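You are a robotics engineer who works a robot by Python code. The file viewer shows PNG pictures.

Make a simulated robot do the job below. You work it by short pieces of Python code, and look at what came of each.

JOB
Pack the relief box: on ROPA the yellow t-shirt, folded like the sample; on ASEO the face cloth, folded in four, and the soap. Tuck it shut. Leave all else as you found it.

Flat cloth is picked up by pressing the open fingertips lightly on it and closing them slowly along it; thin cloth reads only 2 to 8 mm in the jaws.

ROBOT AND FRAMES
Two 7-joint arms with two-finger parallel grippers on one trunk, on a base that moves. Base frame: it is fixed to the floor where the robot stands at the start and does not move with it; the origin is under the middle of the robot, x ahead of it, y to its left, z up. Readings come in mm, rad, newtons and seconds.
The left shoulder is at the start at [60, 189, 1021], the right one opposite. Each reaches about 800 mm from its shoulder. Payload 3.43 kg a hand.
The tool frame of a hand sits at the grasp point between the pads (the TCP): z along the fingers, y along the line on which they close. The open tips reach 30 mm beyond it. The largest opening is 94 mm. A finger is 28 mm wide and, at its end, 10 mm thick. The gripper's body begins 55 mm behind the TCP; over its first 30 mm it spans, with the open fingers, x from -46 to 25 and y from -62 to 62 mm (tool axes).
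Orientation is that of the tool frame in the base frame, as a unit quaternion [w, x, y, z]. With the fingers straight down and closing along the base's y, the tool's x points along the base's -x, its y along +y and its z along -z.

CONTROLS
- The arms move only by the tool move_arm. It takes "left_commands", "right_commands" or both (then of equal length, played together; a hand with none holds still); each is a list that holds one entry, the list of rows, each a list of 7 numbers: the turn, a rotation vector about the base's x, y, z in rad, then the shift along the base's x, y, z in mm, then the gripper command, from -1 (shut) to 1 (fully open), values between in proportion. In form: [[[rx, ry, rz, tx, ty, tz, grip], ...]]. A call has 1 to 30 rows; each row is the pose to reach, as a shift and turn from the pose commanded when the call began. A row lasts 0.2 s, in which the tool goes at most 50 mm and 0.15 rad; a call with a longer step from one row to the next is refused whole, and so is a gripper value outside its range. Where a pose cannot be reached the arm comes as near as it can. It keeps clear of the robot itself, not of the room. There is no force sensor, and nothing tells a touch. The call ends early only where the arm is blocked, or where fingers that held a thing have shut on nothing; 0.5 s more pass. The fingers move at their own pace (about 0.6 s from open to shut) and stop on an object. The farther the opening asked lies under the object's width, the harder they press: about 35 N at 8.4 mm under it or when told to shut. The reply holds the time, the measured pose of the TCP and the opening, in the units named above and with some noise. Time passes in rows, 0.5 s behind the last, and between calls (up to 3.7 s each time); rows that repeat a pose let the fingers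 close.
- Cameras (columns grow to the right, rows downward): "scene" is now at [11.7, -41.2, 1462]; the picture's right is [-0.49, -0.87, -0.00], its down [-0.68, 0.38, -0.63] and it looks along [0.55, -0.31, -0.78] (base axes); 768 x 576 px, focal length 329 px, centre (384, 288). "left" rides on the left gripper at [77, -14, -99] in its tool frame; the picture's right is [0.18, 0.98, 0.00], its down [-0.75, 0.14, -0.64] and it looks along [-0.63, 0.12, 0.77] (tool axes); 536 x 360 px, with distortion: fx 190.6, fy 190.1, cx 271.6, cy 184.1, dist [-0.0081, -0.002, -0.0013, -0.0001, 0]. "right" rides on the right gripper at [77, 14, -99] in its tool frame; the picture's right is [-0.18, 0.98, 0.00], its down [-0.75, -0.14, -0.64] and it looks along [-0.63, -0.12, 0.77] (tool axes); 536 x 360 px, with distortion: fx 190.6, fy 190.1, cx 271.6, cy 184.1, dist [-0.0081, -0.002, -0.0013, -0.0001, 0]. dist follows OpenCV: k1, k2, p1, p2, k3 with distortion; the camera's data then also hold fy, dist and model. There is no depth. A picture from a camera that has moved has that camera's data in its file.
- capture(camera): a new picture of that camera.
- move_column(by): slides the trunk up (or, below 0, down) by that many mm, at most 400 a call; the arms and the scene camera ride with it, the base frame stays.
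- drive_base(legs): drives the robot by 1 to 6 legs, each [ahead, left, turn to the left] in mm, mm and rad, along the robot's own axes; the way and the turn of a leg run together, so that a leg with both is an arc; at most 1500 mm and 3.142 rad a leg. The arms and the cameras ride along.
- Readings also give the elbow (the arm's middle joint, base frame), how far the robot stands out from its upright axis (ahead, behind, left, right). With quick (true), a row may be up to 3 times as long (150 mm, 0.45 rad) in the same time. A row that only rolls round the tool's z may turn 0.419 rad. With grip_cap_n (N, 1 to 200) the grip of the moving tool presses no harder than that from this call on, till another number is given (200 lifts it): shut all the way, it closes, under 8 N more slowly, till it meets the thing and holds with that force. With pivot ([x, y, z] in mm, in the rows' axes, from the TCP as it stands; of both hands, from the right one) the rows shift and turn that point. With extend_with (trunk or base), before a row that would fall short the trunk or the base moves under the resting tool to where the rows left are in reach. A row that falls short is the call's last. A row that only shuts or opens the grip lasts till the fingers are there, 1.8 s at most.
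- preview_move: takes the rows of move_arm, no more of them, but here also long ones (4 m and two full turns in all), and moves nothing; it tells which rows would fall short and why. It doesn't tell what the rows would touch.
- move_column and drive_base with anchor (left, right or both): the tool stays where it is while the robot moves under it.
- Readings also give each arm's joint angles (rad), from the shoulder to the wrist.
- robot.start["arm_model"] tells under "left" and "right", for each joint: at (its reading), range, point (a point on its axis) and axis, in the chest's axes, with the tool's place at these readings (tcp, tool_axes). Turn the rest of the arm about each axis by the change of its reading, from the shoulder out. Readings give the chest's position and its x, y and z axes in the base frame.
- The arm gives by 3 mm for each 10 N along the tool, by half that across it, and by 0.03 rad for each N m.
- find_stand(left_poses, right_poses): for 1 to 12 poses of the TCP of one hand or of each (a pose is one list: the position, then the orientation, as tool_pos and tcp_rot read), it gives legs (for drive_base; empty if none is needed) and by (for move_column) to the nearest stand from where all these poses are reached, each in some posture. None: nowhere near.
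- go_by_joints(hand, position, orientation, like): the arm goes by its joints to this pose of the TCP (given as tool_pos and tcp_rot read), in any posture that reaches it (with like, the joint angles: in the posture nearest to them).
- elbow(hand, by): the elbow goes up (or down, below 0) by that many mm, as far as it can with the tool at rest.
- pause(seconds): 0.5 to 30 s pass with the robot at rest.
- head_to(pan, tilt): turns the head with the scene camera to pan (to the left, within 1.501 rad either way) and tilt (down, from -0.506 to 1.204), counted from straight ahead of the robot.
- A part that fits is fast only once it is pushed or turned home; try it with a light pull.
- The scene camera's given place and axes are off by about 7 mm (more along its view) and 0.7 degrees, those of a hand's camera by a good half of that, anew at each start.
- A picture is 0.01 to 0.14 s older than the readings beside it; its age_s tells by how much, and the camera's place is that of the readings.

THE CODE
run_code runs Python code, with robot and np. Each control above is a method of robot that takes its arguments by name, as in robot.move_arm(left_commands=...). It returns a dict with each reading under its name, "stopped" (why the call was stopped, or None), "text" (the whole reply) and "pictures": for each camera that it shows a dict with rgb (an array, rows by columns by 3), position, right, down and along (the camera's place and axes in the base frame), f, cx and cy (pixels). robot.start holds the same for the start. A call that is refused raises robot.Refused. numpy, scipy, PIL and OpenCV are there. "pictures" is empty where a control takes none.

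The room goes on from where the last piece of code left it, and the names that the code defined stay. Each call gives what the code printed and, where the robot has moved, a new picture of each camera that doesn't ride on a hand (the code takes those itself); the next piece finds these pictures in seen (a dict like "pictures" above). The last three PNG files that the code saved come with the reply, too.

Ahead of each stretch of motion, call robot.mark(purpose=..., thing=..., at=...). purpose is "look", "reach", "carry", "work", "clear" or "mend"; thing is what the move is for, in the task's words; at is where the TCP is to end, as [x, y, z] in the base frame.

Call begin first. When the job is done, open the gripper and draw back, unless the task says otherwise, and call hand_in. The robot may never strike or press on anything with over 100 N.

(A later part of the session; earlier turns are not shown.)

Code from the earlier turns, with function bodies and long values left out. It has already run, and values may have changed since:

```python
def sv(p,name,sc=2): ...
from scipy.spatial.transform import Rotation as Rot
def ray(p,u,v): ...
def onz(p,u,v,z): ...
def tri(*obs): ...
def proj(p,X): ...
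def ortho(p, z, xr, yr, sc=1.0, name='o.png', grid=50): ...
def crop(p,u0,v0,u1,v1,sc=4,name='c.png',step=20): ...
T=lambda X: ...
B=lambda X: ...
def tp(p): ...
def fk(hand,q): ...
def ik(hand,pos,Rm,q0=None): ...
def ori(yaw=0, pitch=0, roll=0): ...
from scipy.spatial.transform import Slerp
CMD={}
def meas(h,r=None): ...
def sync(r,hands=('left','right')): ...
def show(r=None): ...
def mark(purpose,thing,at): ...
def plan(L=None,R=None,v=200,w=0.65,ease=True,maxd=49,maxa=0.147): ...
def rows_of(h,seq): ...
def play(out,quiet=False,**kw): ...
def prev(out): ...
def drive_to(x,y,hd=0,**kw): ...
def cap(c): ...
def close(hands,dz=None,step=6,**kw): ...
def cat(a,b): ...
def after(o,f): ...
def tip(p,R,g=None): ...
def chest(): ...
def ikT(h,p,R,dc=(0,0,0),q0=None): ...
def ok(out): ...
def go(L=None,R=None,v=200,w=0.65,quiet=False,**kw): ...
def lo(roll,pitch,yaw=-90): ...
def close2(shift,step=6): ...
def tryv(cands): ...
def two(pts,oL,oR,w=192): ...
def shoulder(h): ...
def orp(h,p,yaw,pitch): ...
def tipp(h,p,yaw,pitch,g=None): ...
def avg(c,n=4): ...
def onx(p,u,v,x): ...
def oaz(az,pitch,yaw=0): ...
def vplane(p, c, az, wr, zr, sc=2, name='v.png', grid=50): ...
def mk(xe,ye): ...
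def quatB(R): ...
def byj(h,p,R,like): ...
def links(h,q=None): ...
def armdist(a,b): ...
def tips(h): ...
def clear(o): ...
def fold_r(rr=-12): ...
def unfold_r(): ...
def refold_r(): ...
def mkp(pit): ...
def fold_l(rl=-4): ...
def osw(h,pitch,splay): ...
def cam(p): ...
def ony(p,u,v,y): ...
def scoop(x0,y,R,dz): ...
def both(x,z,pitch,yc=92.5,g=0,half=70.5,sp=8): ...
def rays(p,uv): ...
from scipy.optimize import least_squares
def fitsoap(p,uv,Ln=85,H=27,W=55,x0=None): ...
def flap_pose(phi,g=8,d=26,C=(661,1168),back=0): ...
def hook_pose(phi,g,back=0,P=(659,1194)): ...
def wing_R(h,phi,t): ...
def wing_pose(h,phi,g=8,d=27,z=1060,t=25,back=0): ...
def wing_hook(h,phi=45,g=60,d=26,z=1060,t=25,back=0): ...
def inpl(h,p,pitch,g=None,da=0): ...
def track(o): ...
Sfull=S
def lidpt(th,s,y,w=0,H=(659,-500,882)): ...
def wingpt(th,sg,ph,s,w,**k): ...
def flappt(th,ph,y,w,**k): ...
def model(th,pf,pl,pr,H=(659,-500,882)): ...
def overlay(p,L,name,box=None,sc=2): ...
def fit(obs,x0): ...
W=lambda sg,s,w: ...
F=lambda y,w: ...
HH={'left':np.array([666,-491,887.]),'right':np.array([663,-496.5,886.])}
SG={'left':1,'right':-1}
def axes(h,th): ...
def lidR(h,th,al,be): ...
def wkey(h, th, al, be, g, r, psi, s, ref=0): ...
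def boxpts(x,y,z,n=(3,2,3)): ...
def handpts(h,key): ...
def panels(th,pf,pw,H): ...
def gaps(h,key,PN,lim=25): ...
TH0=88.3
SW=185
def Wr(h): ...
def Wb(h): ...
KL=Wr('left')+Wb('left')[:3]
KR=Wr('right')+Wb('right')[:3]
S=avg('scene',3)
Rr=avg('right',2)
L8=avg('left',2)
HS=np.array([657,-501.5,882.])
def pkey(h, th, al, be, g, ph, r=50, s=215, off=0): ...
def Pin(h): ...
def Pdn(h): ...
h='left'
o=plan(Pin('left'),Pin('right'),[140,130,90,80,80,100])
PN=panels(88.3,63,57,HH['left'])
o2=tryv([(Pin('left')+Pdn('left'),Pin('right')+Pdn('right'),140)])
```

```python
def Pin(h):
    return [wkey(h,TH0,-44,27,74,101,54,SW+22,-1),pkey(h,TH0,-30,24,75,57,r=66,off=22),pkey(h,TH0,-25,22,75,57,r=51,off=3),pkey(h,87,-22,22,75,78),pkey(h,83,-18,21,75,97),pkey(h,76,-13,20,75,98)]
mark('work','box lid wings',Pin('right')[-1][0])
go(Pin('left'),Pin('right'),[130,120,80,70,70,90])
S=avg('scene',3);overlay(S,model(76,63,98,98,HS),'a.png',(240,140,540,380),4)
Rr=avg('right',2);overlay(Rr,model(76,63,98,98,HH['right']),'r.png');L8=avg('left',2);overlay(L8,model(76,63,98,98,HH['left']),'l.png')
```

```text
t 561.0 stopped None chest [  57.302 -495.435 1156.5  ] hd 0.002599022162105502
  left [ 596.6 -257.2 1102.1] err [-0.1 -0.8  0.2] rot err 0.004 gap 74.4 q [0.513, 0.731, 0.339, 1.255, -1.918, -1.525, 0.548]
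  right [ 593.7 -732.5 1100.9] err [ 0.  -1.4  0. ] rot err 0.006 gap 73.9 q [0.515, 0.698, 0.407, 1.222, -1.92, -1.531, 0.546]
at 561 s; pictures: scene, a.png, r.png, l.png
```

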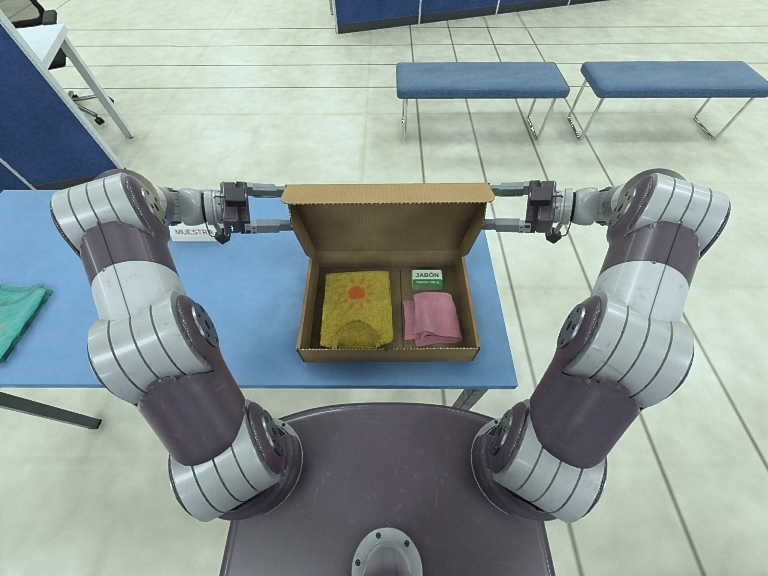

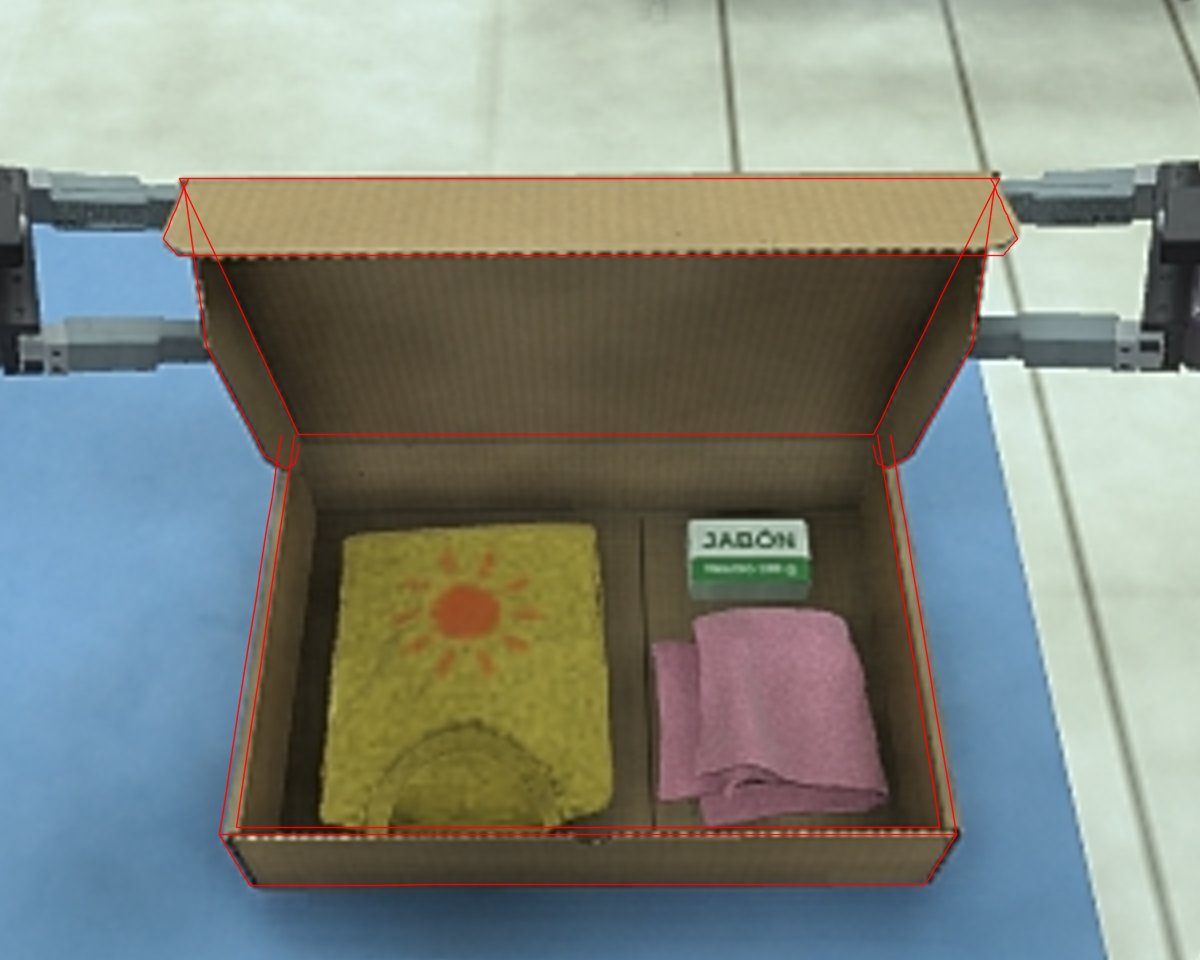

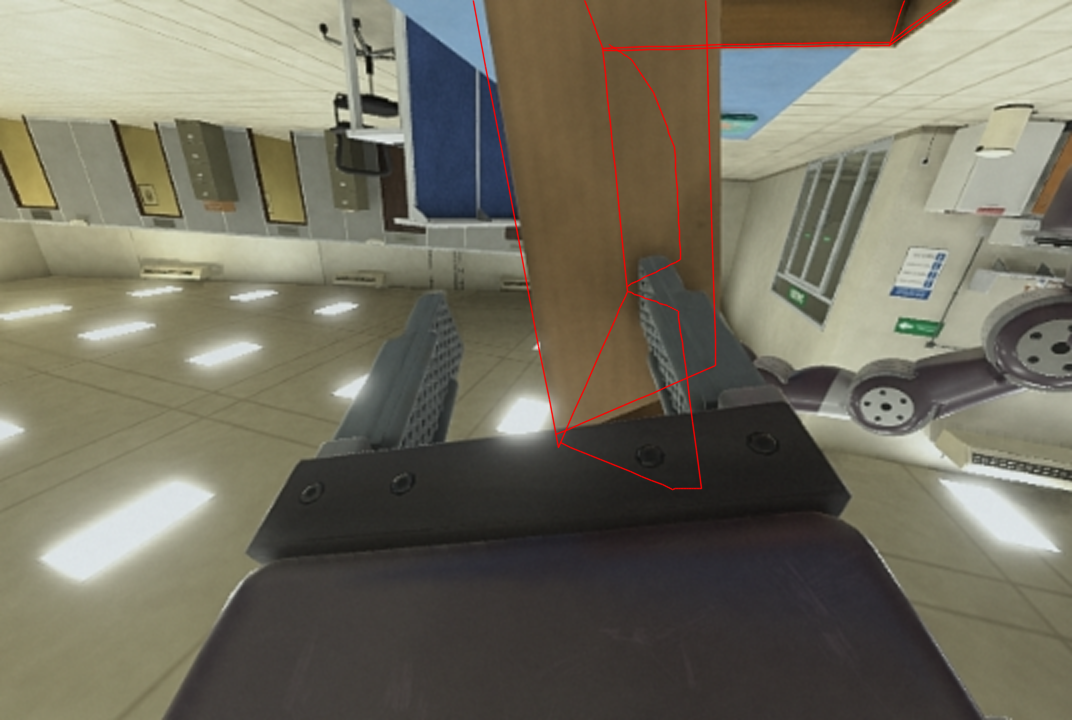

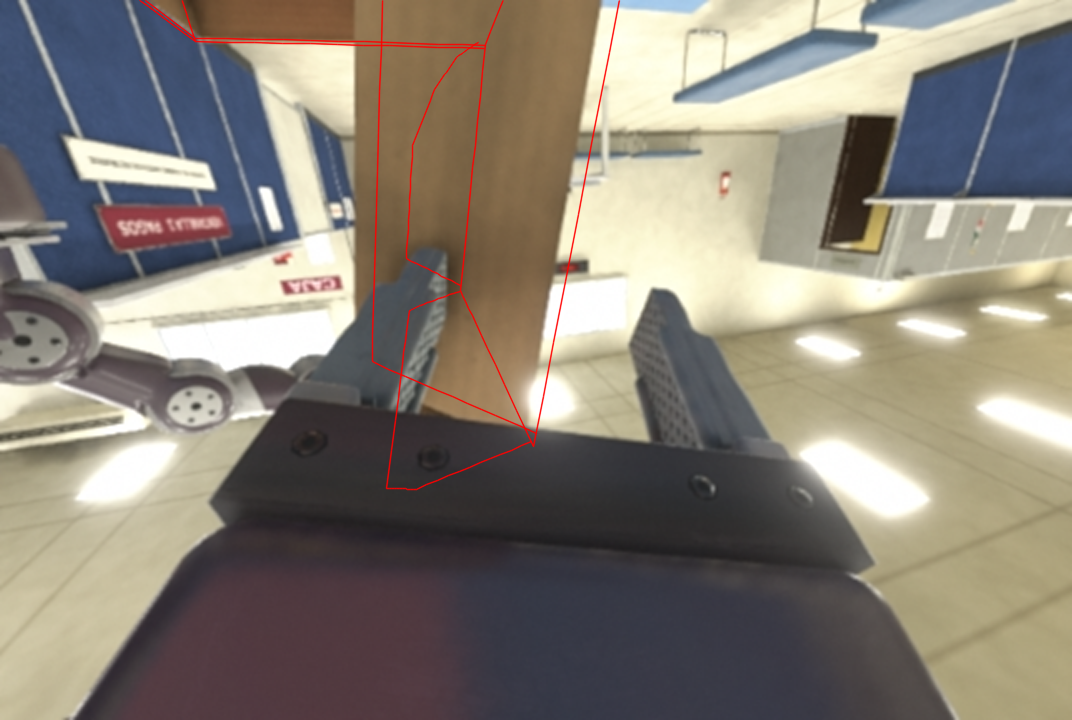

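```python
def P2(h): return [pkey(h,69,-6,20,75,98),pkey(h,62,2,19,76,98),pkey(h,50,16,18,76,98),pkey(h,42,25,17,76,97)]
mark('work','box lid',pkey('right',25,40,15,76,95)[0])
go(P2('left'),P2('right'),90)
S=avg('scene',3);overlay(S,model(42,63,97,97,HS),'a.png',(240,180,540,380),4)
Rr=avg('right',2);overlay(Rr,model(42,63,97,97,HH['right']),'r.png');L8=avg('left',2);overlay(L8,model(42,63,97,97,HH['left']),'l.png')
```

```text
t 562.9 stopped None chest [  56.988 -495.469 1156.5  ] hd 0.002599022162105502
  left [ 500.3 -284.5 1037.2] err [ 0.2 -0.5 -0. ] rot err 0.008 gap 74.6 q [0.466, 0.59, 0.51, 1.363, -2.292, -1.457, -0.318]
  right [ 497.  -705.5 1036.3] err [-0.2 -2.   0.1] rot err 0.008 gap 75.1 q [0.469, 0.552, 0.583, 1.323, -2.293, -1.466, -0.312]
at 563 s; pictures: scene, a.png, r.png, l.png
```

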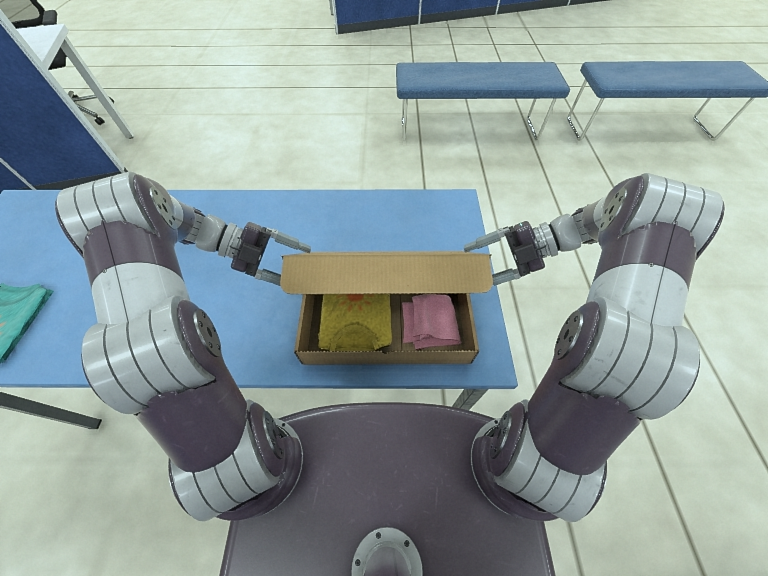

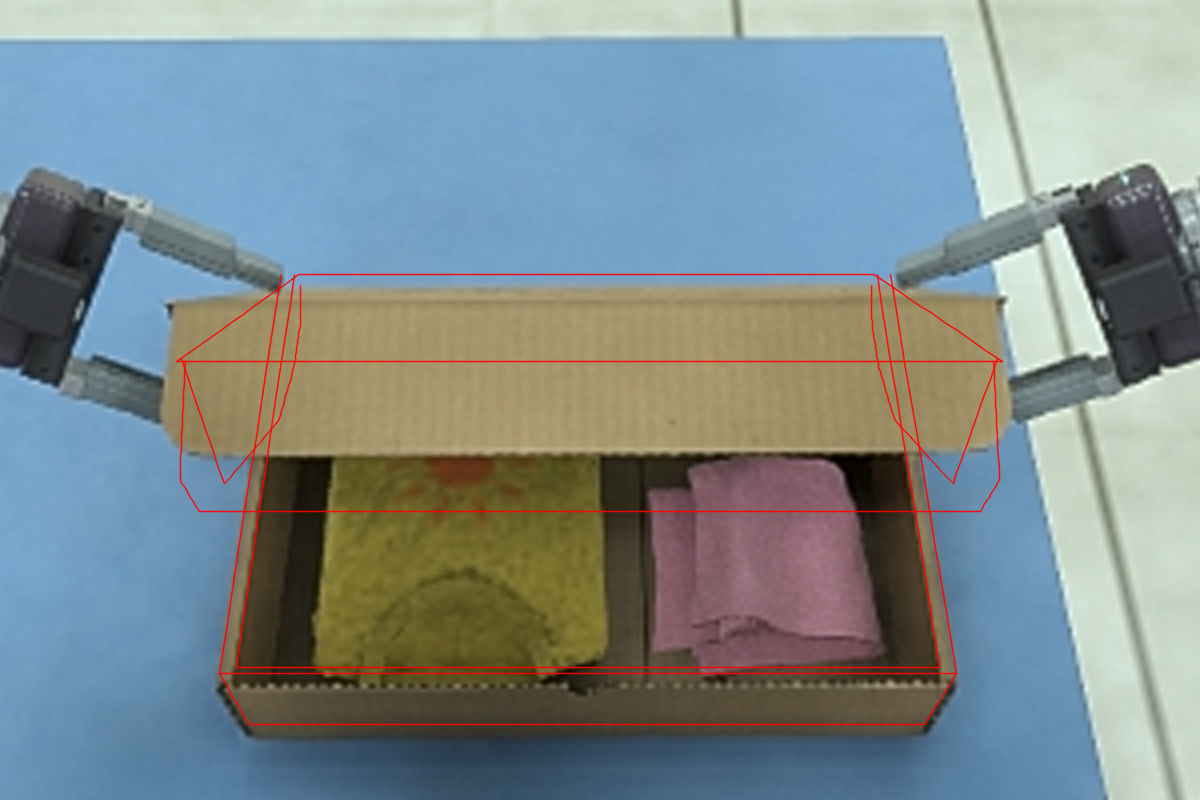

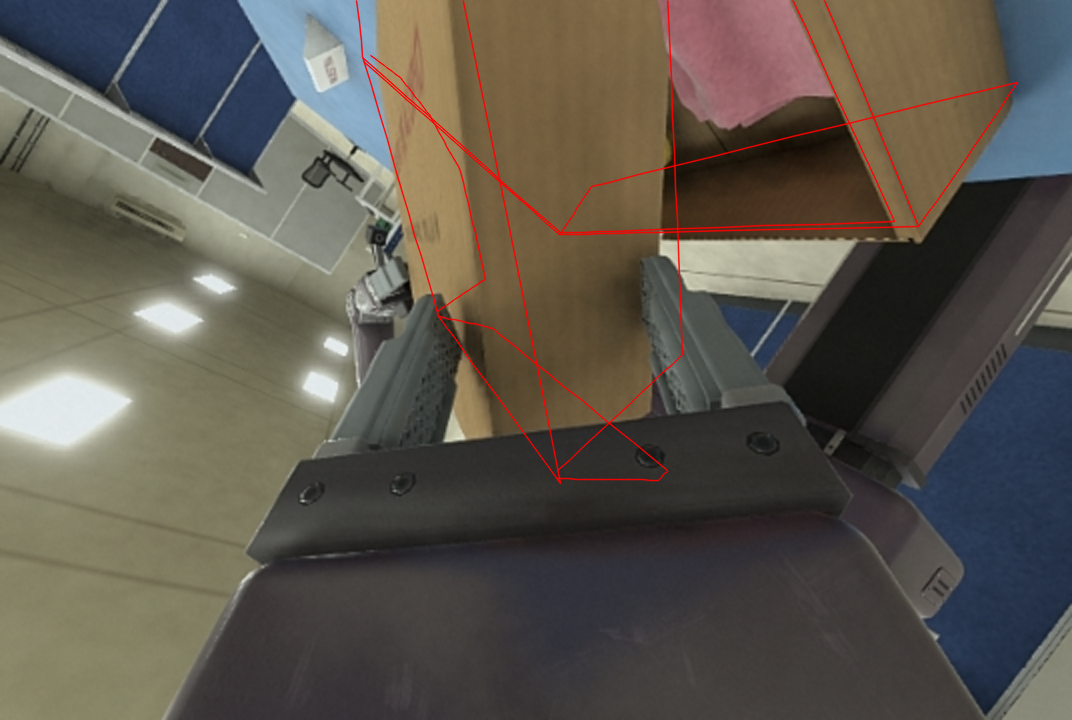

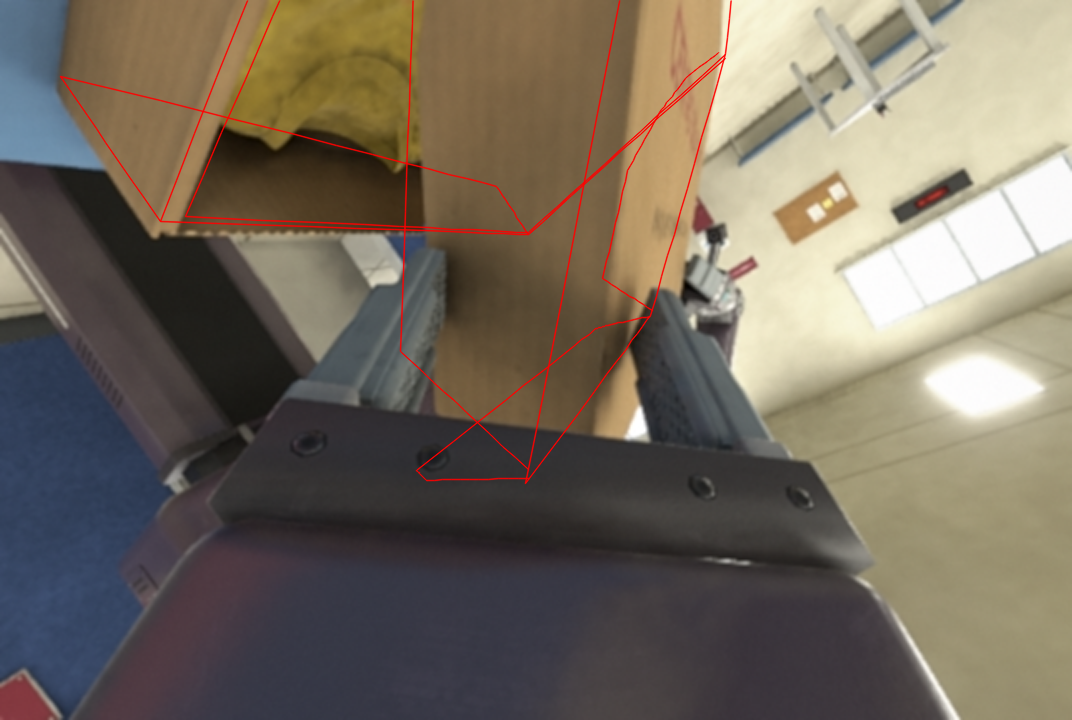

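```python
S=avg('scene',5);crop(S,260,230,520,380,5,'a.png',10)
Rr=avg('right',4);crop(Rr,160,0,536,230,4,'r.png',10);L8=avg('left',4);crop(L8,0,0,376,230,4,'l.png',10)
```

```text
at 563 s; pictures: a.png, r.png, l.png
```

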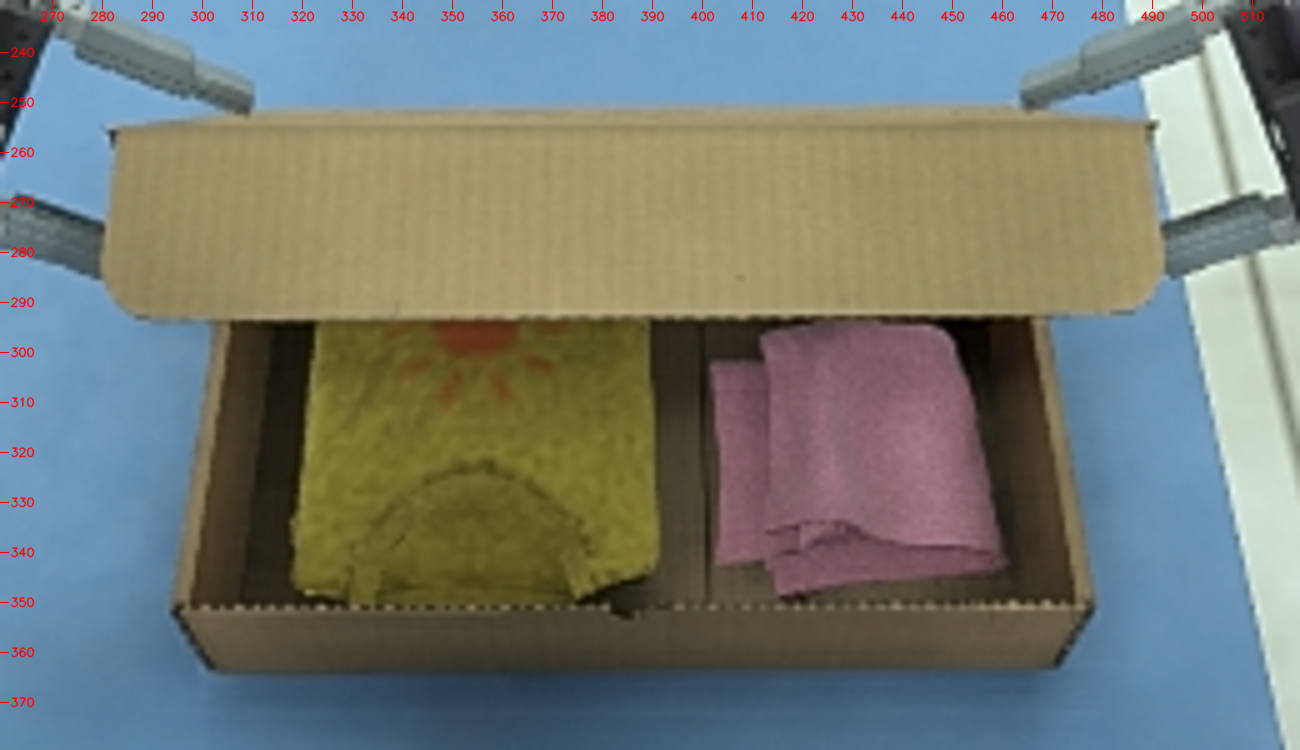

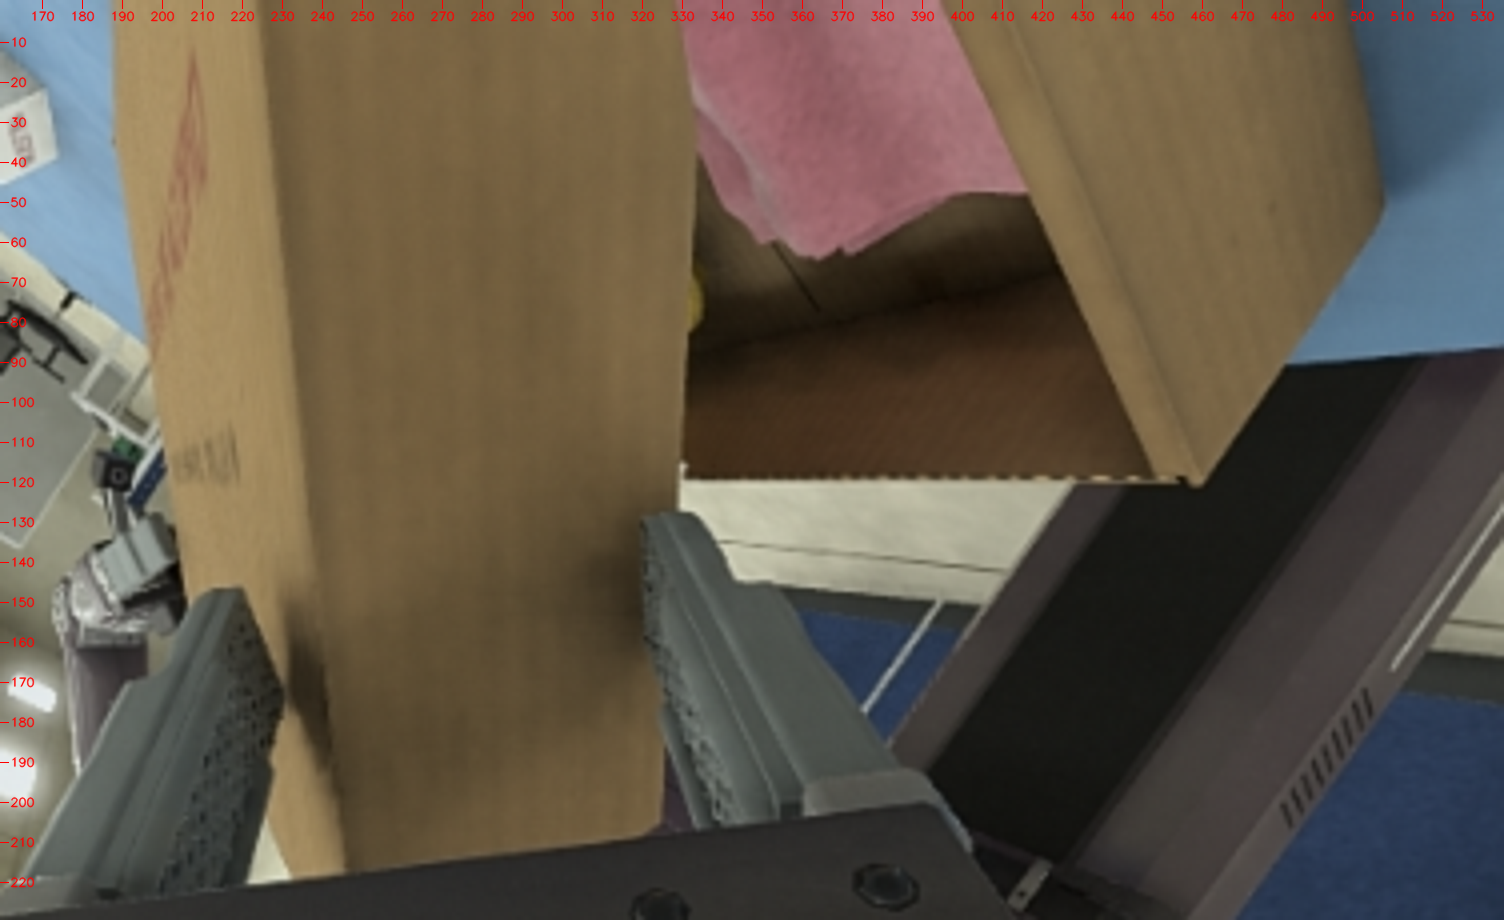

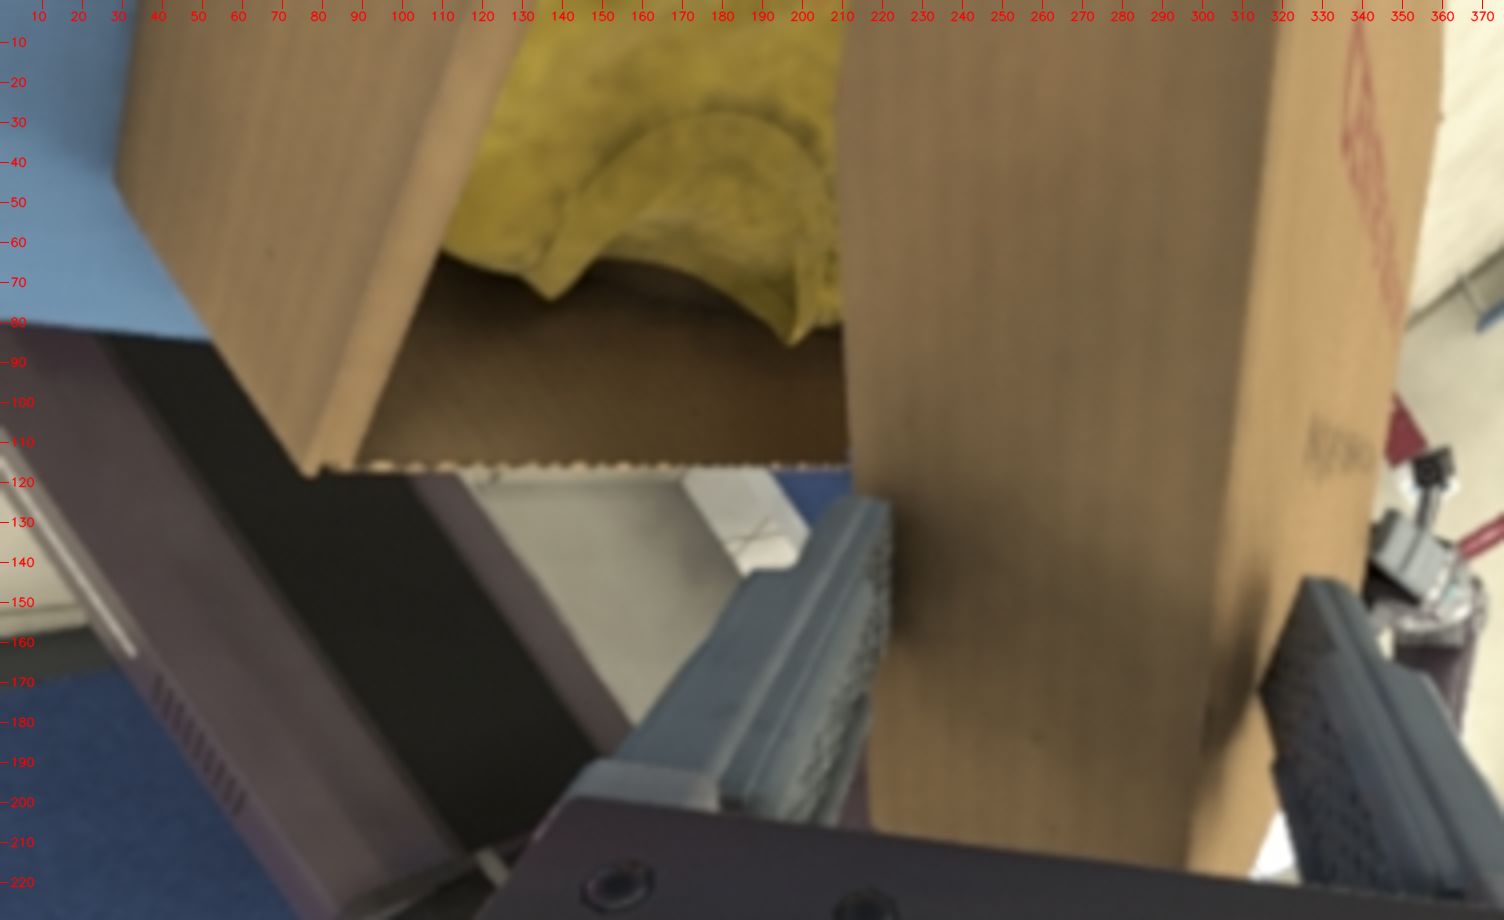

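```python
def edge_res(p,a,b,uv):
    q=proj(p,np.linspace(a,b,400));return np.linalg.norm(q-np.array(uv),axis=1).min()
def sres(p,a,b,uv):
    q=proj(p,np.linspace(a,b,200));i=np.clip(np.linalg.norm(q-np.array(uv),axis=1).argmin(),1,198);t=q[i+1]-q[i-1];t/=np.linalg.norm(t)
    d=np.array(uv)-q[i];return t[0]*d[1]-t[1]*d[0]
for a in ((294.5,351.5),(478.5,350.7)): print(onz(S,*a,882))
S_prev=Sfull
for a in ((294.8,345.5),(478.6,345.3)): pass
def fs(x):
    H=np.array([x[1],x[2],882]);r=[]
    for P,uv in ((lidpt(x[0],286,199,H=H),(281,256)),(lidpt(x[0],286,-199,H=H),(491,254.5)),(H+[-292,210,0],(294.3,351.3)),(H+[-292,-210,0],(478.7,350.6)),(flappt(x[0],x[3],0,73,H=H),(386,293))): r+=list(proj(S,P)-np.array(uv))
    return r
s=least_squares(fs,[48,650,-500,63]);print(s.x,np.round(s.fun,1));th1=s.x[0]
for h,p,obs in (('right',Rr,dict(c=(459.5,121),b=(505.5,51),cr=[(225,0),(246,217)],ed=[(333.5,45),(329.5,125),(325,200)],tp=(325,206),far=[(188.5,35),(206,145)])),('left',L8,dict(c=(76,118.5),b=(28,44),cr=[(319.5,0),(296,217)],ed=[(209,40),(212.5,115),(217,200)],tp=(218,207),far=[(360,28),(342,140)]))):
    sg=SG[h]
    def fh(x):
        H=x[:3];th=x[3];r=list(proj(p,H+[-293,sg*210,0])-np.array(obs['c']))+list(proj(p,H+[-293,sg*210,-81])-np.array(obs['b']))
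        r+=[sres(p,wingpt(th,sg,0,60,0,H=H),wingpt(th,sg,0,290,0,H=H),uv) for uv in obs['cr']]
        r+=[sres(p,wingpt(th,sg,x[4],100,73,H=H),wingpt(th,sg,x[4],270,73,H=H),uv) for uv in obs['ed']]
        r+=list(proj(p,wingpt(th,sg,x[4],252,73,H=H))-np.array(obs['tp']))
        r+=[sres(p,wingpt(th,-sg,0,-20,0,H=H),wingpt(th,-sg,0,290,0,H=H),uv) for uv in obs['far']]
        return r
    s=least_squares(fh,np.r_[HH[h],48,97],diff_step=1e-4);print(h,np.round(s.x,1),np.round(s.fun,1))
    PN=panels(s.x[3],63,s.x[4],s.x[:3]);print(gaps(h,CMD[h],PN))
```

```text
[ 354.426 -292.528  882.   ]
[ 356.193 -710.683  882.   ]
[  49.107  647.825 -500.176   69.087] [ 0.1 -0.7  0.5  0.7 -0.8 -0.4 -0.4  0.2  0.4  0. ]
right [ 645.9 -492.6  882.5   50.3   90. ] [ 0.4 -0.6  0.5  2.4 -1.1 -0.6  0.7  0.1  0.2 -0.1 -1.8  1.1  0.5]
f+-wing 1, f--lid 4, f--wing 16
left [ 652.6 -489.6  886.3   49.7   93.3] [-1.1 -0.2 -1.   4.4  2.3  2.2 -0.5 -0.2 -0.3 -1.1 -4.2 -3.2 -3.3]
f+-lid 2, f+-wing 16, f--wing 1
at 563 s; pictures: none, as the robot has not moved
```

```python
HH={'left':np.array([654,-490.5,886.]),'right':np.array([649,-494,884.])}
def ckey(h,th,al,be,g,ph,s):
    r=(g+5)*np.cos(np.radians(al))-11*np.sin(np.radians(be))*np.sin(np.radians(al))-1.5
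    return pkey(h,th,al,be,g,ph,r=r,s=s)
def P3(h): return [ckey(h,44,30,17,70,97,203),ckey(h,35,36,16,66,96,206),ckey(h,25,40,15,63,95,208)]
for h in SG:
    print(np.round(CMD[h][0]))
    for k,th in zip(P3(h),(44,35,25)): print(h,np.round(k[0]),gaps(h,k,panels(th,65,95,HH[h])))
go(P3('left'),P3('right'),55)
S=avg('scene',3);overlay(S,model(25,69,95,95,np.array([648,-500.5,882])),'a.png',(240,200,540,400),4)
Rr=avg('right',2);overlay(Rr,model(25,69,95,95,HH['right']),'r.png');L8=avg('left',2);overlay(L8,model(25,69,95,95,HH['left']),'l.png')
```

```text
[ 500. -284. 1037.]
left [ 493. -288. 1024.] f+-lid 2, f+-wing 22, f--wing 2
left [ 475. -290. 1003.] f+-lid 2, f--wing 1
left [ 457. -291.  975.] f+-lid 1, f--wing 2
[ 497. -704. 1036.]
right [ 488. -697. 1022.] f+-wing 2, f--lid 2, f--wing 22
right [ 470. -695. 1001.] f+-wing 1, f--lid 2
right [ 452. -694.  973.] f+-wing 2, f--lid 1
t 565.3 stopped None chest [  56.847 -495.643 1156.2  ] hd 0.002599022162105502
  left [ 457.1 -291.8  975. ] err [-0.3 -1.1  0.1] rot err 0.006 gap 63.4 q [0.445, 0.45, 0.681, 1.52, -2.335, -1.129, -0.733]
  right [ 452.1 -695.2  973.1] err [-0.2 -1.4  0.2] rot err 0.004 gap 63.1 q [0.445, 0.393, 0.768, 1.491, -2.328, -1.122, -0.735]
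at 565 s; pictures: scene, a.png, r.png, l.png
```

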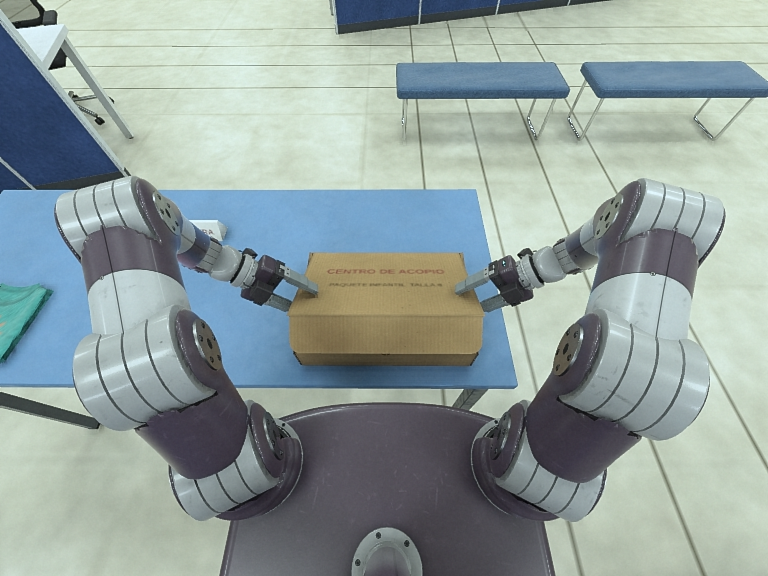

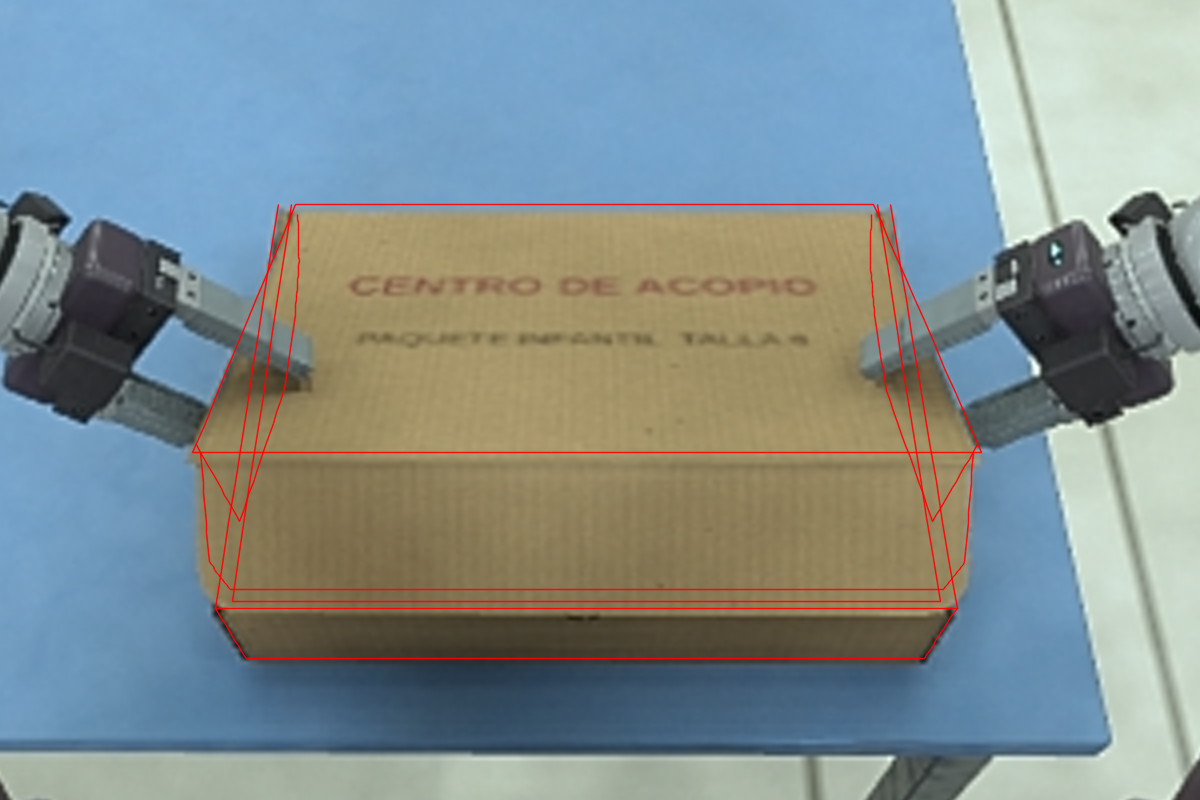

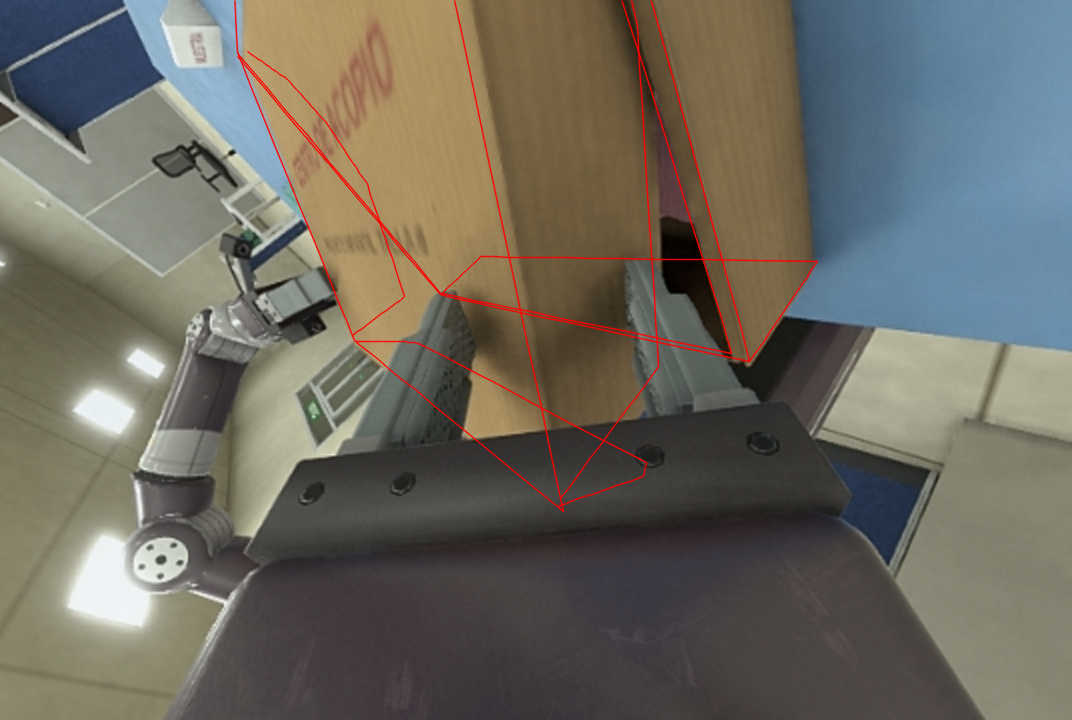

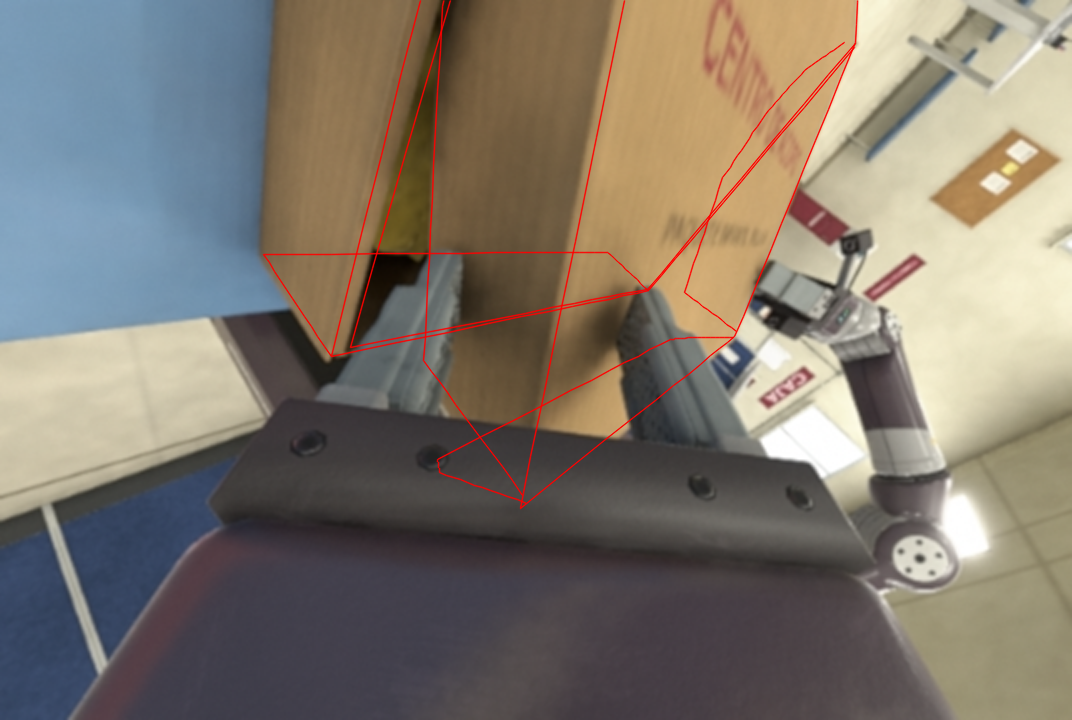

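```python
S=avg('scene',5);crop(S,270,240,500,380,6,'a.png',10)
def fkey(th,pf,pitch,rf=42,off=0,up=0,y=-530,H=None,g=None,back=0):
    H=HH['right'] if H is None else H
    R=ori(90,pitch);a=np.radians(pitch);n=np.array([np.cos(a),0,np.sin(a)])
    es,ew,_=axes('right',th);q=np.radians(pf);u=es*np.cos(q)+ew*np.sin(q);mo=es*np.sin(q)-ew*np.cos(q)
    C=H+286*es;C[1]=y
    P=C+rf*u+(1.5+off)*mo
    if g is None: g=(((P-C)@ew)+1.5+up)/(-(n@ew))
    return tip(P+g/2*n-back*R[:,2],R,float(g))
for pitch in (15,20,25,30):
    print(pitch)
    q=np.array([-0.5,0,1,2,1,-0.4,-2.])
    for th,pf in ((24,64),(21,85),(17,104),(11,104)):
        k=fkey(th,pf,pitch);q,ep,er=ikT('right',k[0],k[1],q0=q);print('  ',np.round(k[0]),round(k[2],1),np.round(q,2),round(ep,1),gaps('right',k,panels(th,pf,90,HH['right'])))
```

```text
15
   [ 376. -530. 1011.] 61.3 [-0.65  0.38 -0.13  2.57  2.06 -0.19 -3.  ] 5.7 f+-flap 2, f--lid 2, f--flap 23
   [ 390. -530.  988.] 73.5 [-0.61  0.46 -0.11  2.5   2.01 -0.16 -3.  ] 0.0 f+-flap 2, f--lid 2
   [ 403. -530.  965.] 80.4 [-0.58  0.41  0.16  2.32  1.77 -0.15 -2.78] 0.0 f+-lid 16, f+-flap 2, f--lid 2
   [ 408. -530.  938.] 97.2 [-0.57  0.32  0.49  2.1   1.62 -0.14 -2.63] 0.0 f+-lid 12, f+-flap 2, f+-wall 10, f--lid 2
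20
   [ 370. -530. 1012.] 55.6 [-0.7   0.16  0.21  2.42  1.86 -0.23 -2.78] 0.0 f+-flap 2, f--lid 2, f--flap 16
   [ 383. -530.  989.] 65.9 [-0.66  0.12  0.45  2.26  1.69 -0.21 -2.63] 0.0 f+-flap 2, f--lid 2
   [ 395. -530.  966.] 70.8 [-0.63  0.1   0.64  2.11  1.58 -0.2  -2.54] 0.0 f+-lid 19, f+-flap 2, f--lid 2
   [ 398. -530.  939.] 82.7 [-0.63  0.05  0.87  1.95  1.47 -0.2  -2.44] 0.0 f+-lid 15, f+-flap 2, f+-wall 9, f--lid 2
25
   [ 365. -530. 1012.] 51.1 [-0.76  0.03  0.41  2.38  1.56 -0.3  -2.42] 0.0 f+-flap 2, f--lid 2, f--flap 10
   [ 377. -530.  989.] 60.1 [-0.72  0.01  0.61  2.24  1.4  -0.29 -2.29] 0.0 f+-flap 2, f--lid 2
   [ 388. -530.  966.] 63.7 [-0.69  0.    0.77  2.1   1.29 -0.29 -2.2 ] 0.0 f+-lid 23, f+-flap 2, f--lid 2
   [ 389. -530.  939.] 72.5 [-0.69 -0.02  0.96  1.97  1.17 -0.3  -2.08] 0.0 f+-lid 19, f+-flap 2, f+-wall 9, f--lid 2
30
   [ 360. -530. 1012.] 47.7 [-0.83 -0.09  0.59  2.33  1.41 -0.38 -2.22] 0.0 f+-flap 2, f--lid 2, f--flap 6
   [ 371. -530.  989.] 55.6 [-0.79 -0.09  0.76  2.21  1.27 -0.38 -2.1 ] 0.0 f+-flap 2, f--lid 2, f--flap 20
   [ 382. -530.  966.] 58.3 [-0.75 -0.08  0.89  2.09  1.16 -0.38 -2.01] 0.0 f+-flap 2, f--lid 2
   [ 382. -530.  939.] 65.0 [-0.75 -0.07  1.04  1.98  1.05 -0.41 -1.9 ] 0.0 f+-lid 22, f+-flap 2, f+-wall 8, f--lid 2
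at 565 s; pictures: a.png
```

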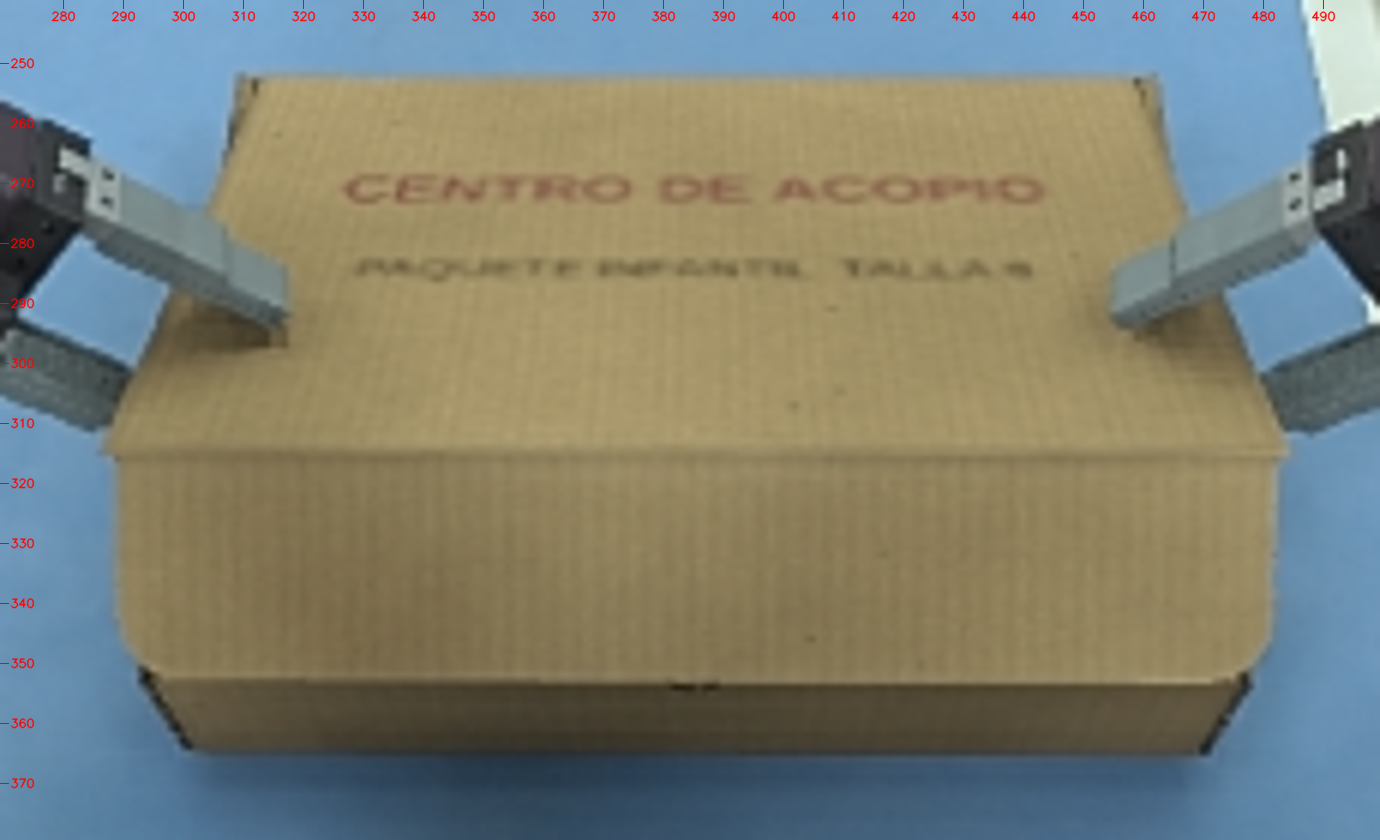

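```python
def fs(x):
    H=np.array([x[1],x[2],882]);r=[]
    for P,uv in ((lidpt(x[0],287,200,H=H),(286.7,315)),(lidpt(x[0],287,-200,H=H),(484.3,315.3)),(H+[-292,209,-80],(300.8,364.5)),(H+[-292,-209,-80],(470.3,365)),(H+[0,210,0],(309,252)),(H+[0,-210,0],(462.3,252)),(flappt(x[0],x[3],0,73,H=H),(386,353))): r+=list(proj(S,P)-np.array(uv))
    return r
s=least_squares(fs,[25,650,-500,63]);print(s.x,np.round(s.fun,1))
YP=-522;LAM=15
def fkey(th,pf,pitch,rf=42,off=0,up=0,g=None,back=0):
    H=HH['right'];R0_=ori(90,pitch);a=np.radians(pitch);n=np.array([np.cos(a),0,np.sin(a)])
    R=Rot.from_rotvec(n*np.radians(LAM)).as_matrix()@R0_
    es,ew,_=axes('right',th);q=np.radians(pf);u=es*np.cos(q)+ew*np.sin(q);mo=es*np.sin(q)-ew*np.cos(q)
    C=H+286*es;C[1]=YP
    P=C+rf*u+(1.5+off)*mo
    if g is None: g=(((P-C)@ew)+1.5+up)/(-(n@ew))
    return tip(P+g/2*n-(back+11*np.sin(np.radians(LAM)))*R0_[:,2],R,float(g))
print(fkey(24,64,20)[1][:,2])
for a in ((24,64,19,56,3,0),(22,80,22,53,0,0),(19,95,25,50,0,0),(17,104,27,47,0,0),(12,104,28,45,0,0)):
    k=fkey(*a);es,ew,_=axes('right',a[0]);n=-k[1][:,1] if k[1][0,1]<0 else k[1][:,1]
    top=k[0]+30*k[1][:,2]+k[2]/2*n
    print(a,np.round(k[0]),round(k[2],1),'top s',round((top-HH['right'])@es),gaps('right',k,panels(a[0],a[1],90,HH['right'])))
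pR,RR,gR=CMD['right'];pL,RL,gL=CMD['left']
st=fkey(24,64,19,56,3,0);hv=fkey(24,64,19,56,3,0,back=38)
Rm=Slerp([0,1],Rot.from_matrix([RR,st[1]]))
KR=[(pR-32*RR[:,2]+[0,0,8],RR,70),((425,-680,1050),Rm(0.35).as_matrix(),74),((385,-590,1062),Rm(0.8).as_matrix(),76),hv,fkey(24,64,19,56,3,0,back=8)]
KL=[(pL+[0,7,0],RL,None)]*5
o=tryv([(KL,KR,[110,220,220,160,100])])
if o:
    track(o);PN=panels(24,64,90,HH['right'])
    for i,k in enumerate(o['right']): print(i,gaps('right',k,PN))
```

```text
[  24.631  643.609 -499.557   46.242] [-0.3  0.7  0.9  0.3  0.1  0.3 -0.2 -0.3 -0.2 -0.1 -0.5 -0.2 -0.1 -0.8]
[ 0.33   0.259 -0.908]
(24, 64, 19, 56, 3, 0) [ 366. -530. 1010.] 73.1 top s 263 f+-flap 4, f--lid 2, f--flap 19
(22, 80, 22, 53, 0, 0) [ 378. -530.  991.] 76.9 top s 243 f+-flap 1, f--lid 2
(19, 95, 25, 50, 0, 0) [ 385. -530.  973.] 74.1 top s 232 f+-flap 1, f--lid 2
(17, 104, 27, 47, 0, 0) [ 388. -530.  965.] 68.3 top s 229 f+-flap 2, f--lid 2
(12, 104, 28, 45, 0, 0) [ 386. -530.  943.] 70.8 top s 224 f+-lid 23, f+-flap 2, f+-wall 10, f--lid 2
0 ok
0  [ 457 -287  975] [ 0.45 -2.34 -1.13 -0.74] e0 [ 453 -706  984] [ 0.39 -2.36 -1.16 -0.72] e0 378
1  [ 457 -284  975] [ 0.46 -2.34 -1.14 -0.74] e0 [ 453 -717 1002] [ 0.37 -2.39 -1.2  -0.69] e0 378
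2  [ 457 -284  975] [ 0.46 -2.34 -1.14 -0.74] e0 [ 449 -712 1020] [ 0.26 -2.35 -1.14 -0.59] e0 378
3  [ 457 -284  975] [ 0.46 -2.34 -1.14 -0.74] e0 [ 438 -698 1038] [ 0.12 -2.3  -1.06 -0.48] e0 378
4  [ 457 -284  975] [ 0.46 -2.34 -1.14 -0.74] e0 [ 426 -682 1049] [-0.01 -2.25 -0.97 -0.36] e0 378
5  [ 457 -284  975] [ 0.46 -2.34 -1.14 -0.74] e0 [ 417 -664 1054] [-0.12 -2.19 -0.86 -0.24] e0 377
6  [ 457 -284  975] [ 0.46 -2.34 -1.14 -0.74] e0 [ 407 -642 1058] [-0.21 -2.13 -0.74 -0.08] e0 371
7  [ 457 -284  975] [ 0.46 -2.34 -1.14 -0.74] e0 [ 397 -617 1061] [-0.28 -2.07 -0.6   0.12] e0 350
8  [ 457 -284  975] [ 0.46 -2.34 -1.14 -0.74] e0 [ 386 -591 1062] [-0.3  -2.05 -0.43  0.37] e0 328
9  [ 457 -284  975] [ 0.46 -2.34 -1.14 -0.74] e0 [ 367 -555 1057] [-0.24 -2.   -0.24  0.64] e0 298
10  [ 457 -284  975] [ 0.46 -2.34 -1.14 -0.74] e0 [ 354 -530 1046] [-0.09 -1.92 -0.08  0.84] e0 277
11  [ 457 -284  975] [ 0.46 -2.34 -1.14 -0.74] e0 [ 358 -530 1028] [-0.21 -1.87 -0.07  0.79] e0 271
12  [ 457 -284  975] [ 0.46 -2.34 -1.14 -0.74] e0 [ 364 -530 1017] [-0.26 -1.85 -0.08  0.75] e0 267
0 f+-wing 9, f--lid 16
1 f+-wing 22
2 f+-lid 16, f+-wing 15
3 f+-lid 4, f+-wing 4, f+-flap 22
4 f+-lid 5, f+-wing 6, f+-flap 5
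5 f+-lid 5, f+-wing 14, f+-flap 6
6 f+-lid 9, f+-flap 7
7 f+-lid 19, f+-flap 17
8 
9 
10 
11 f+-flap 24, f--lid 15, f--flap 18
12 f+-flap 12, f--lid 7, f--flap 19
at 565 s; pictures: scene
```

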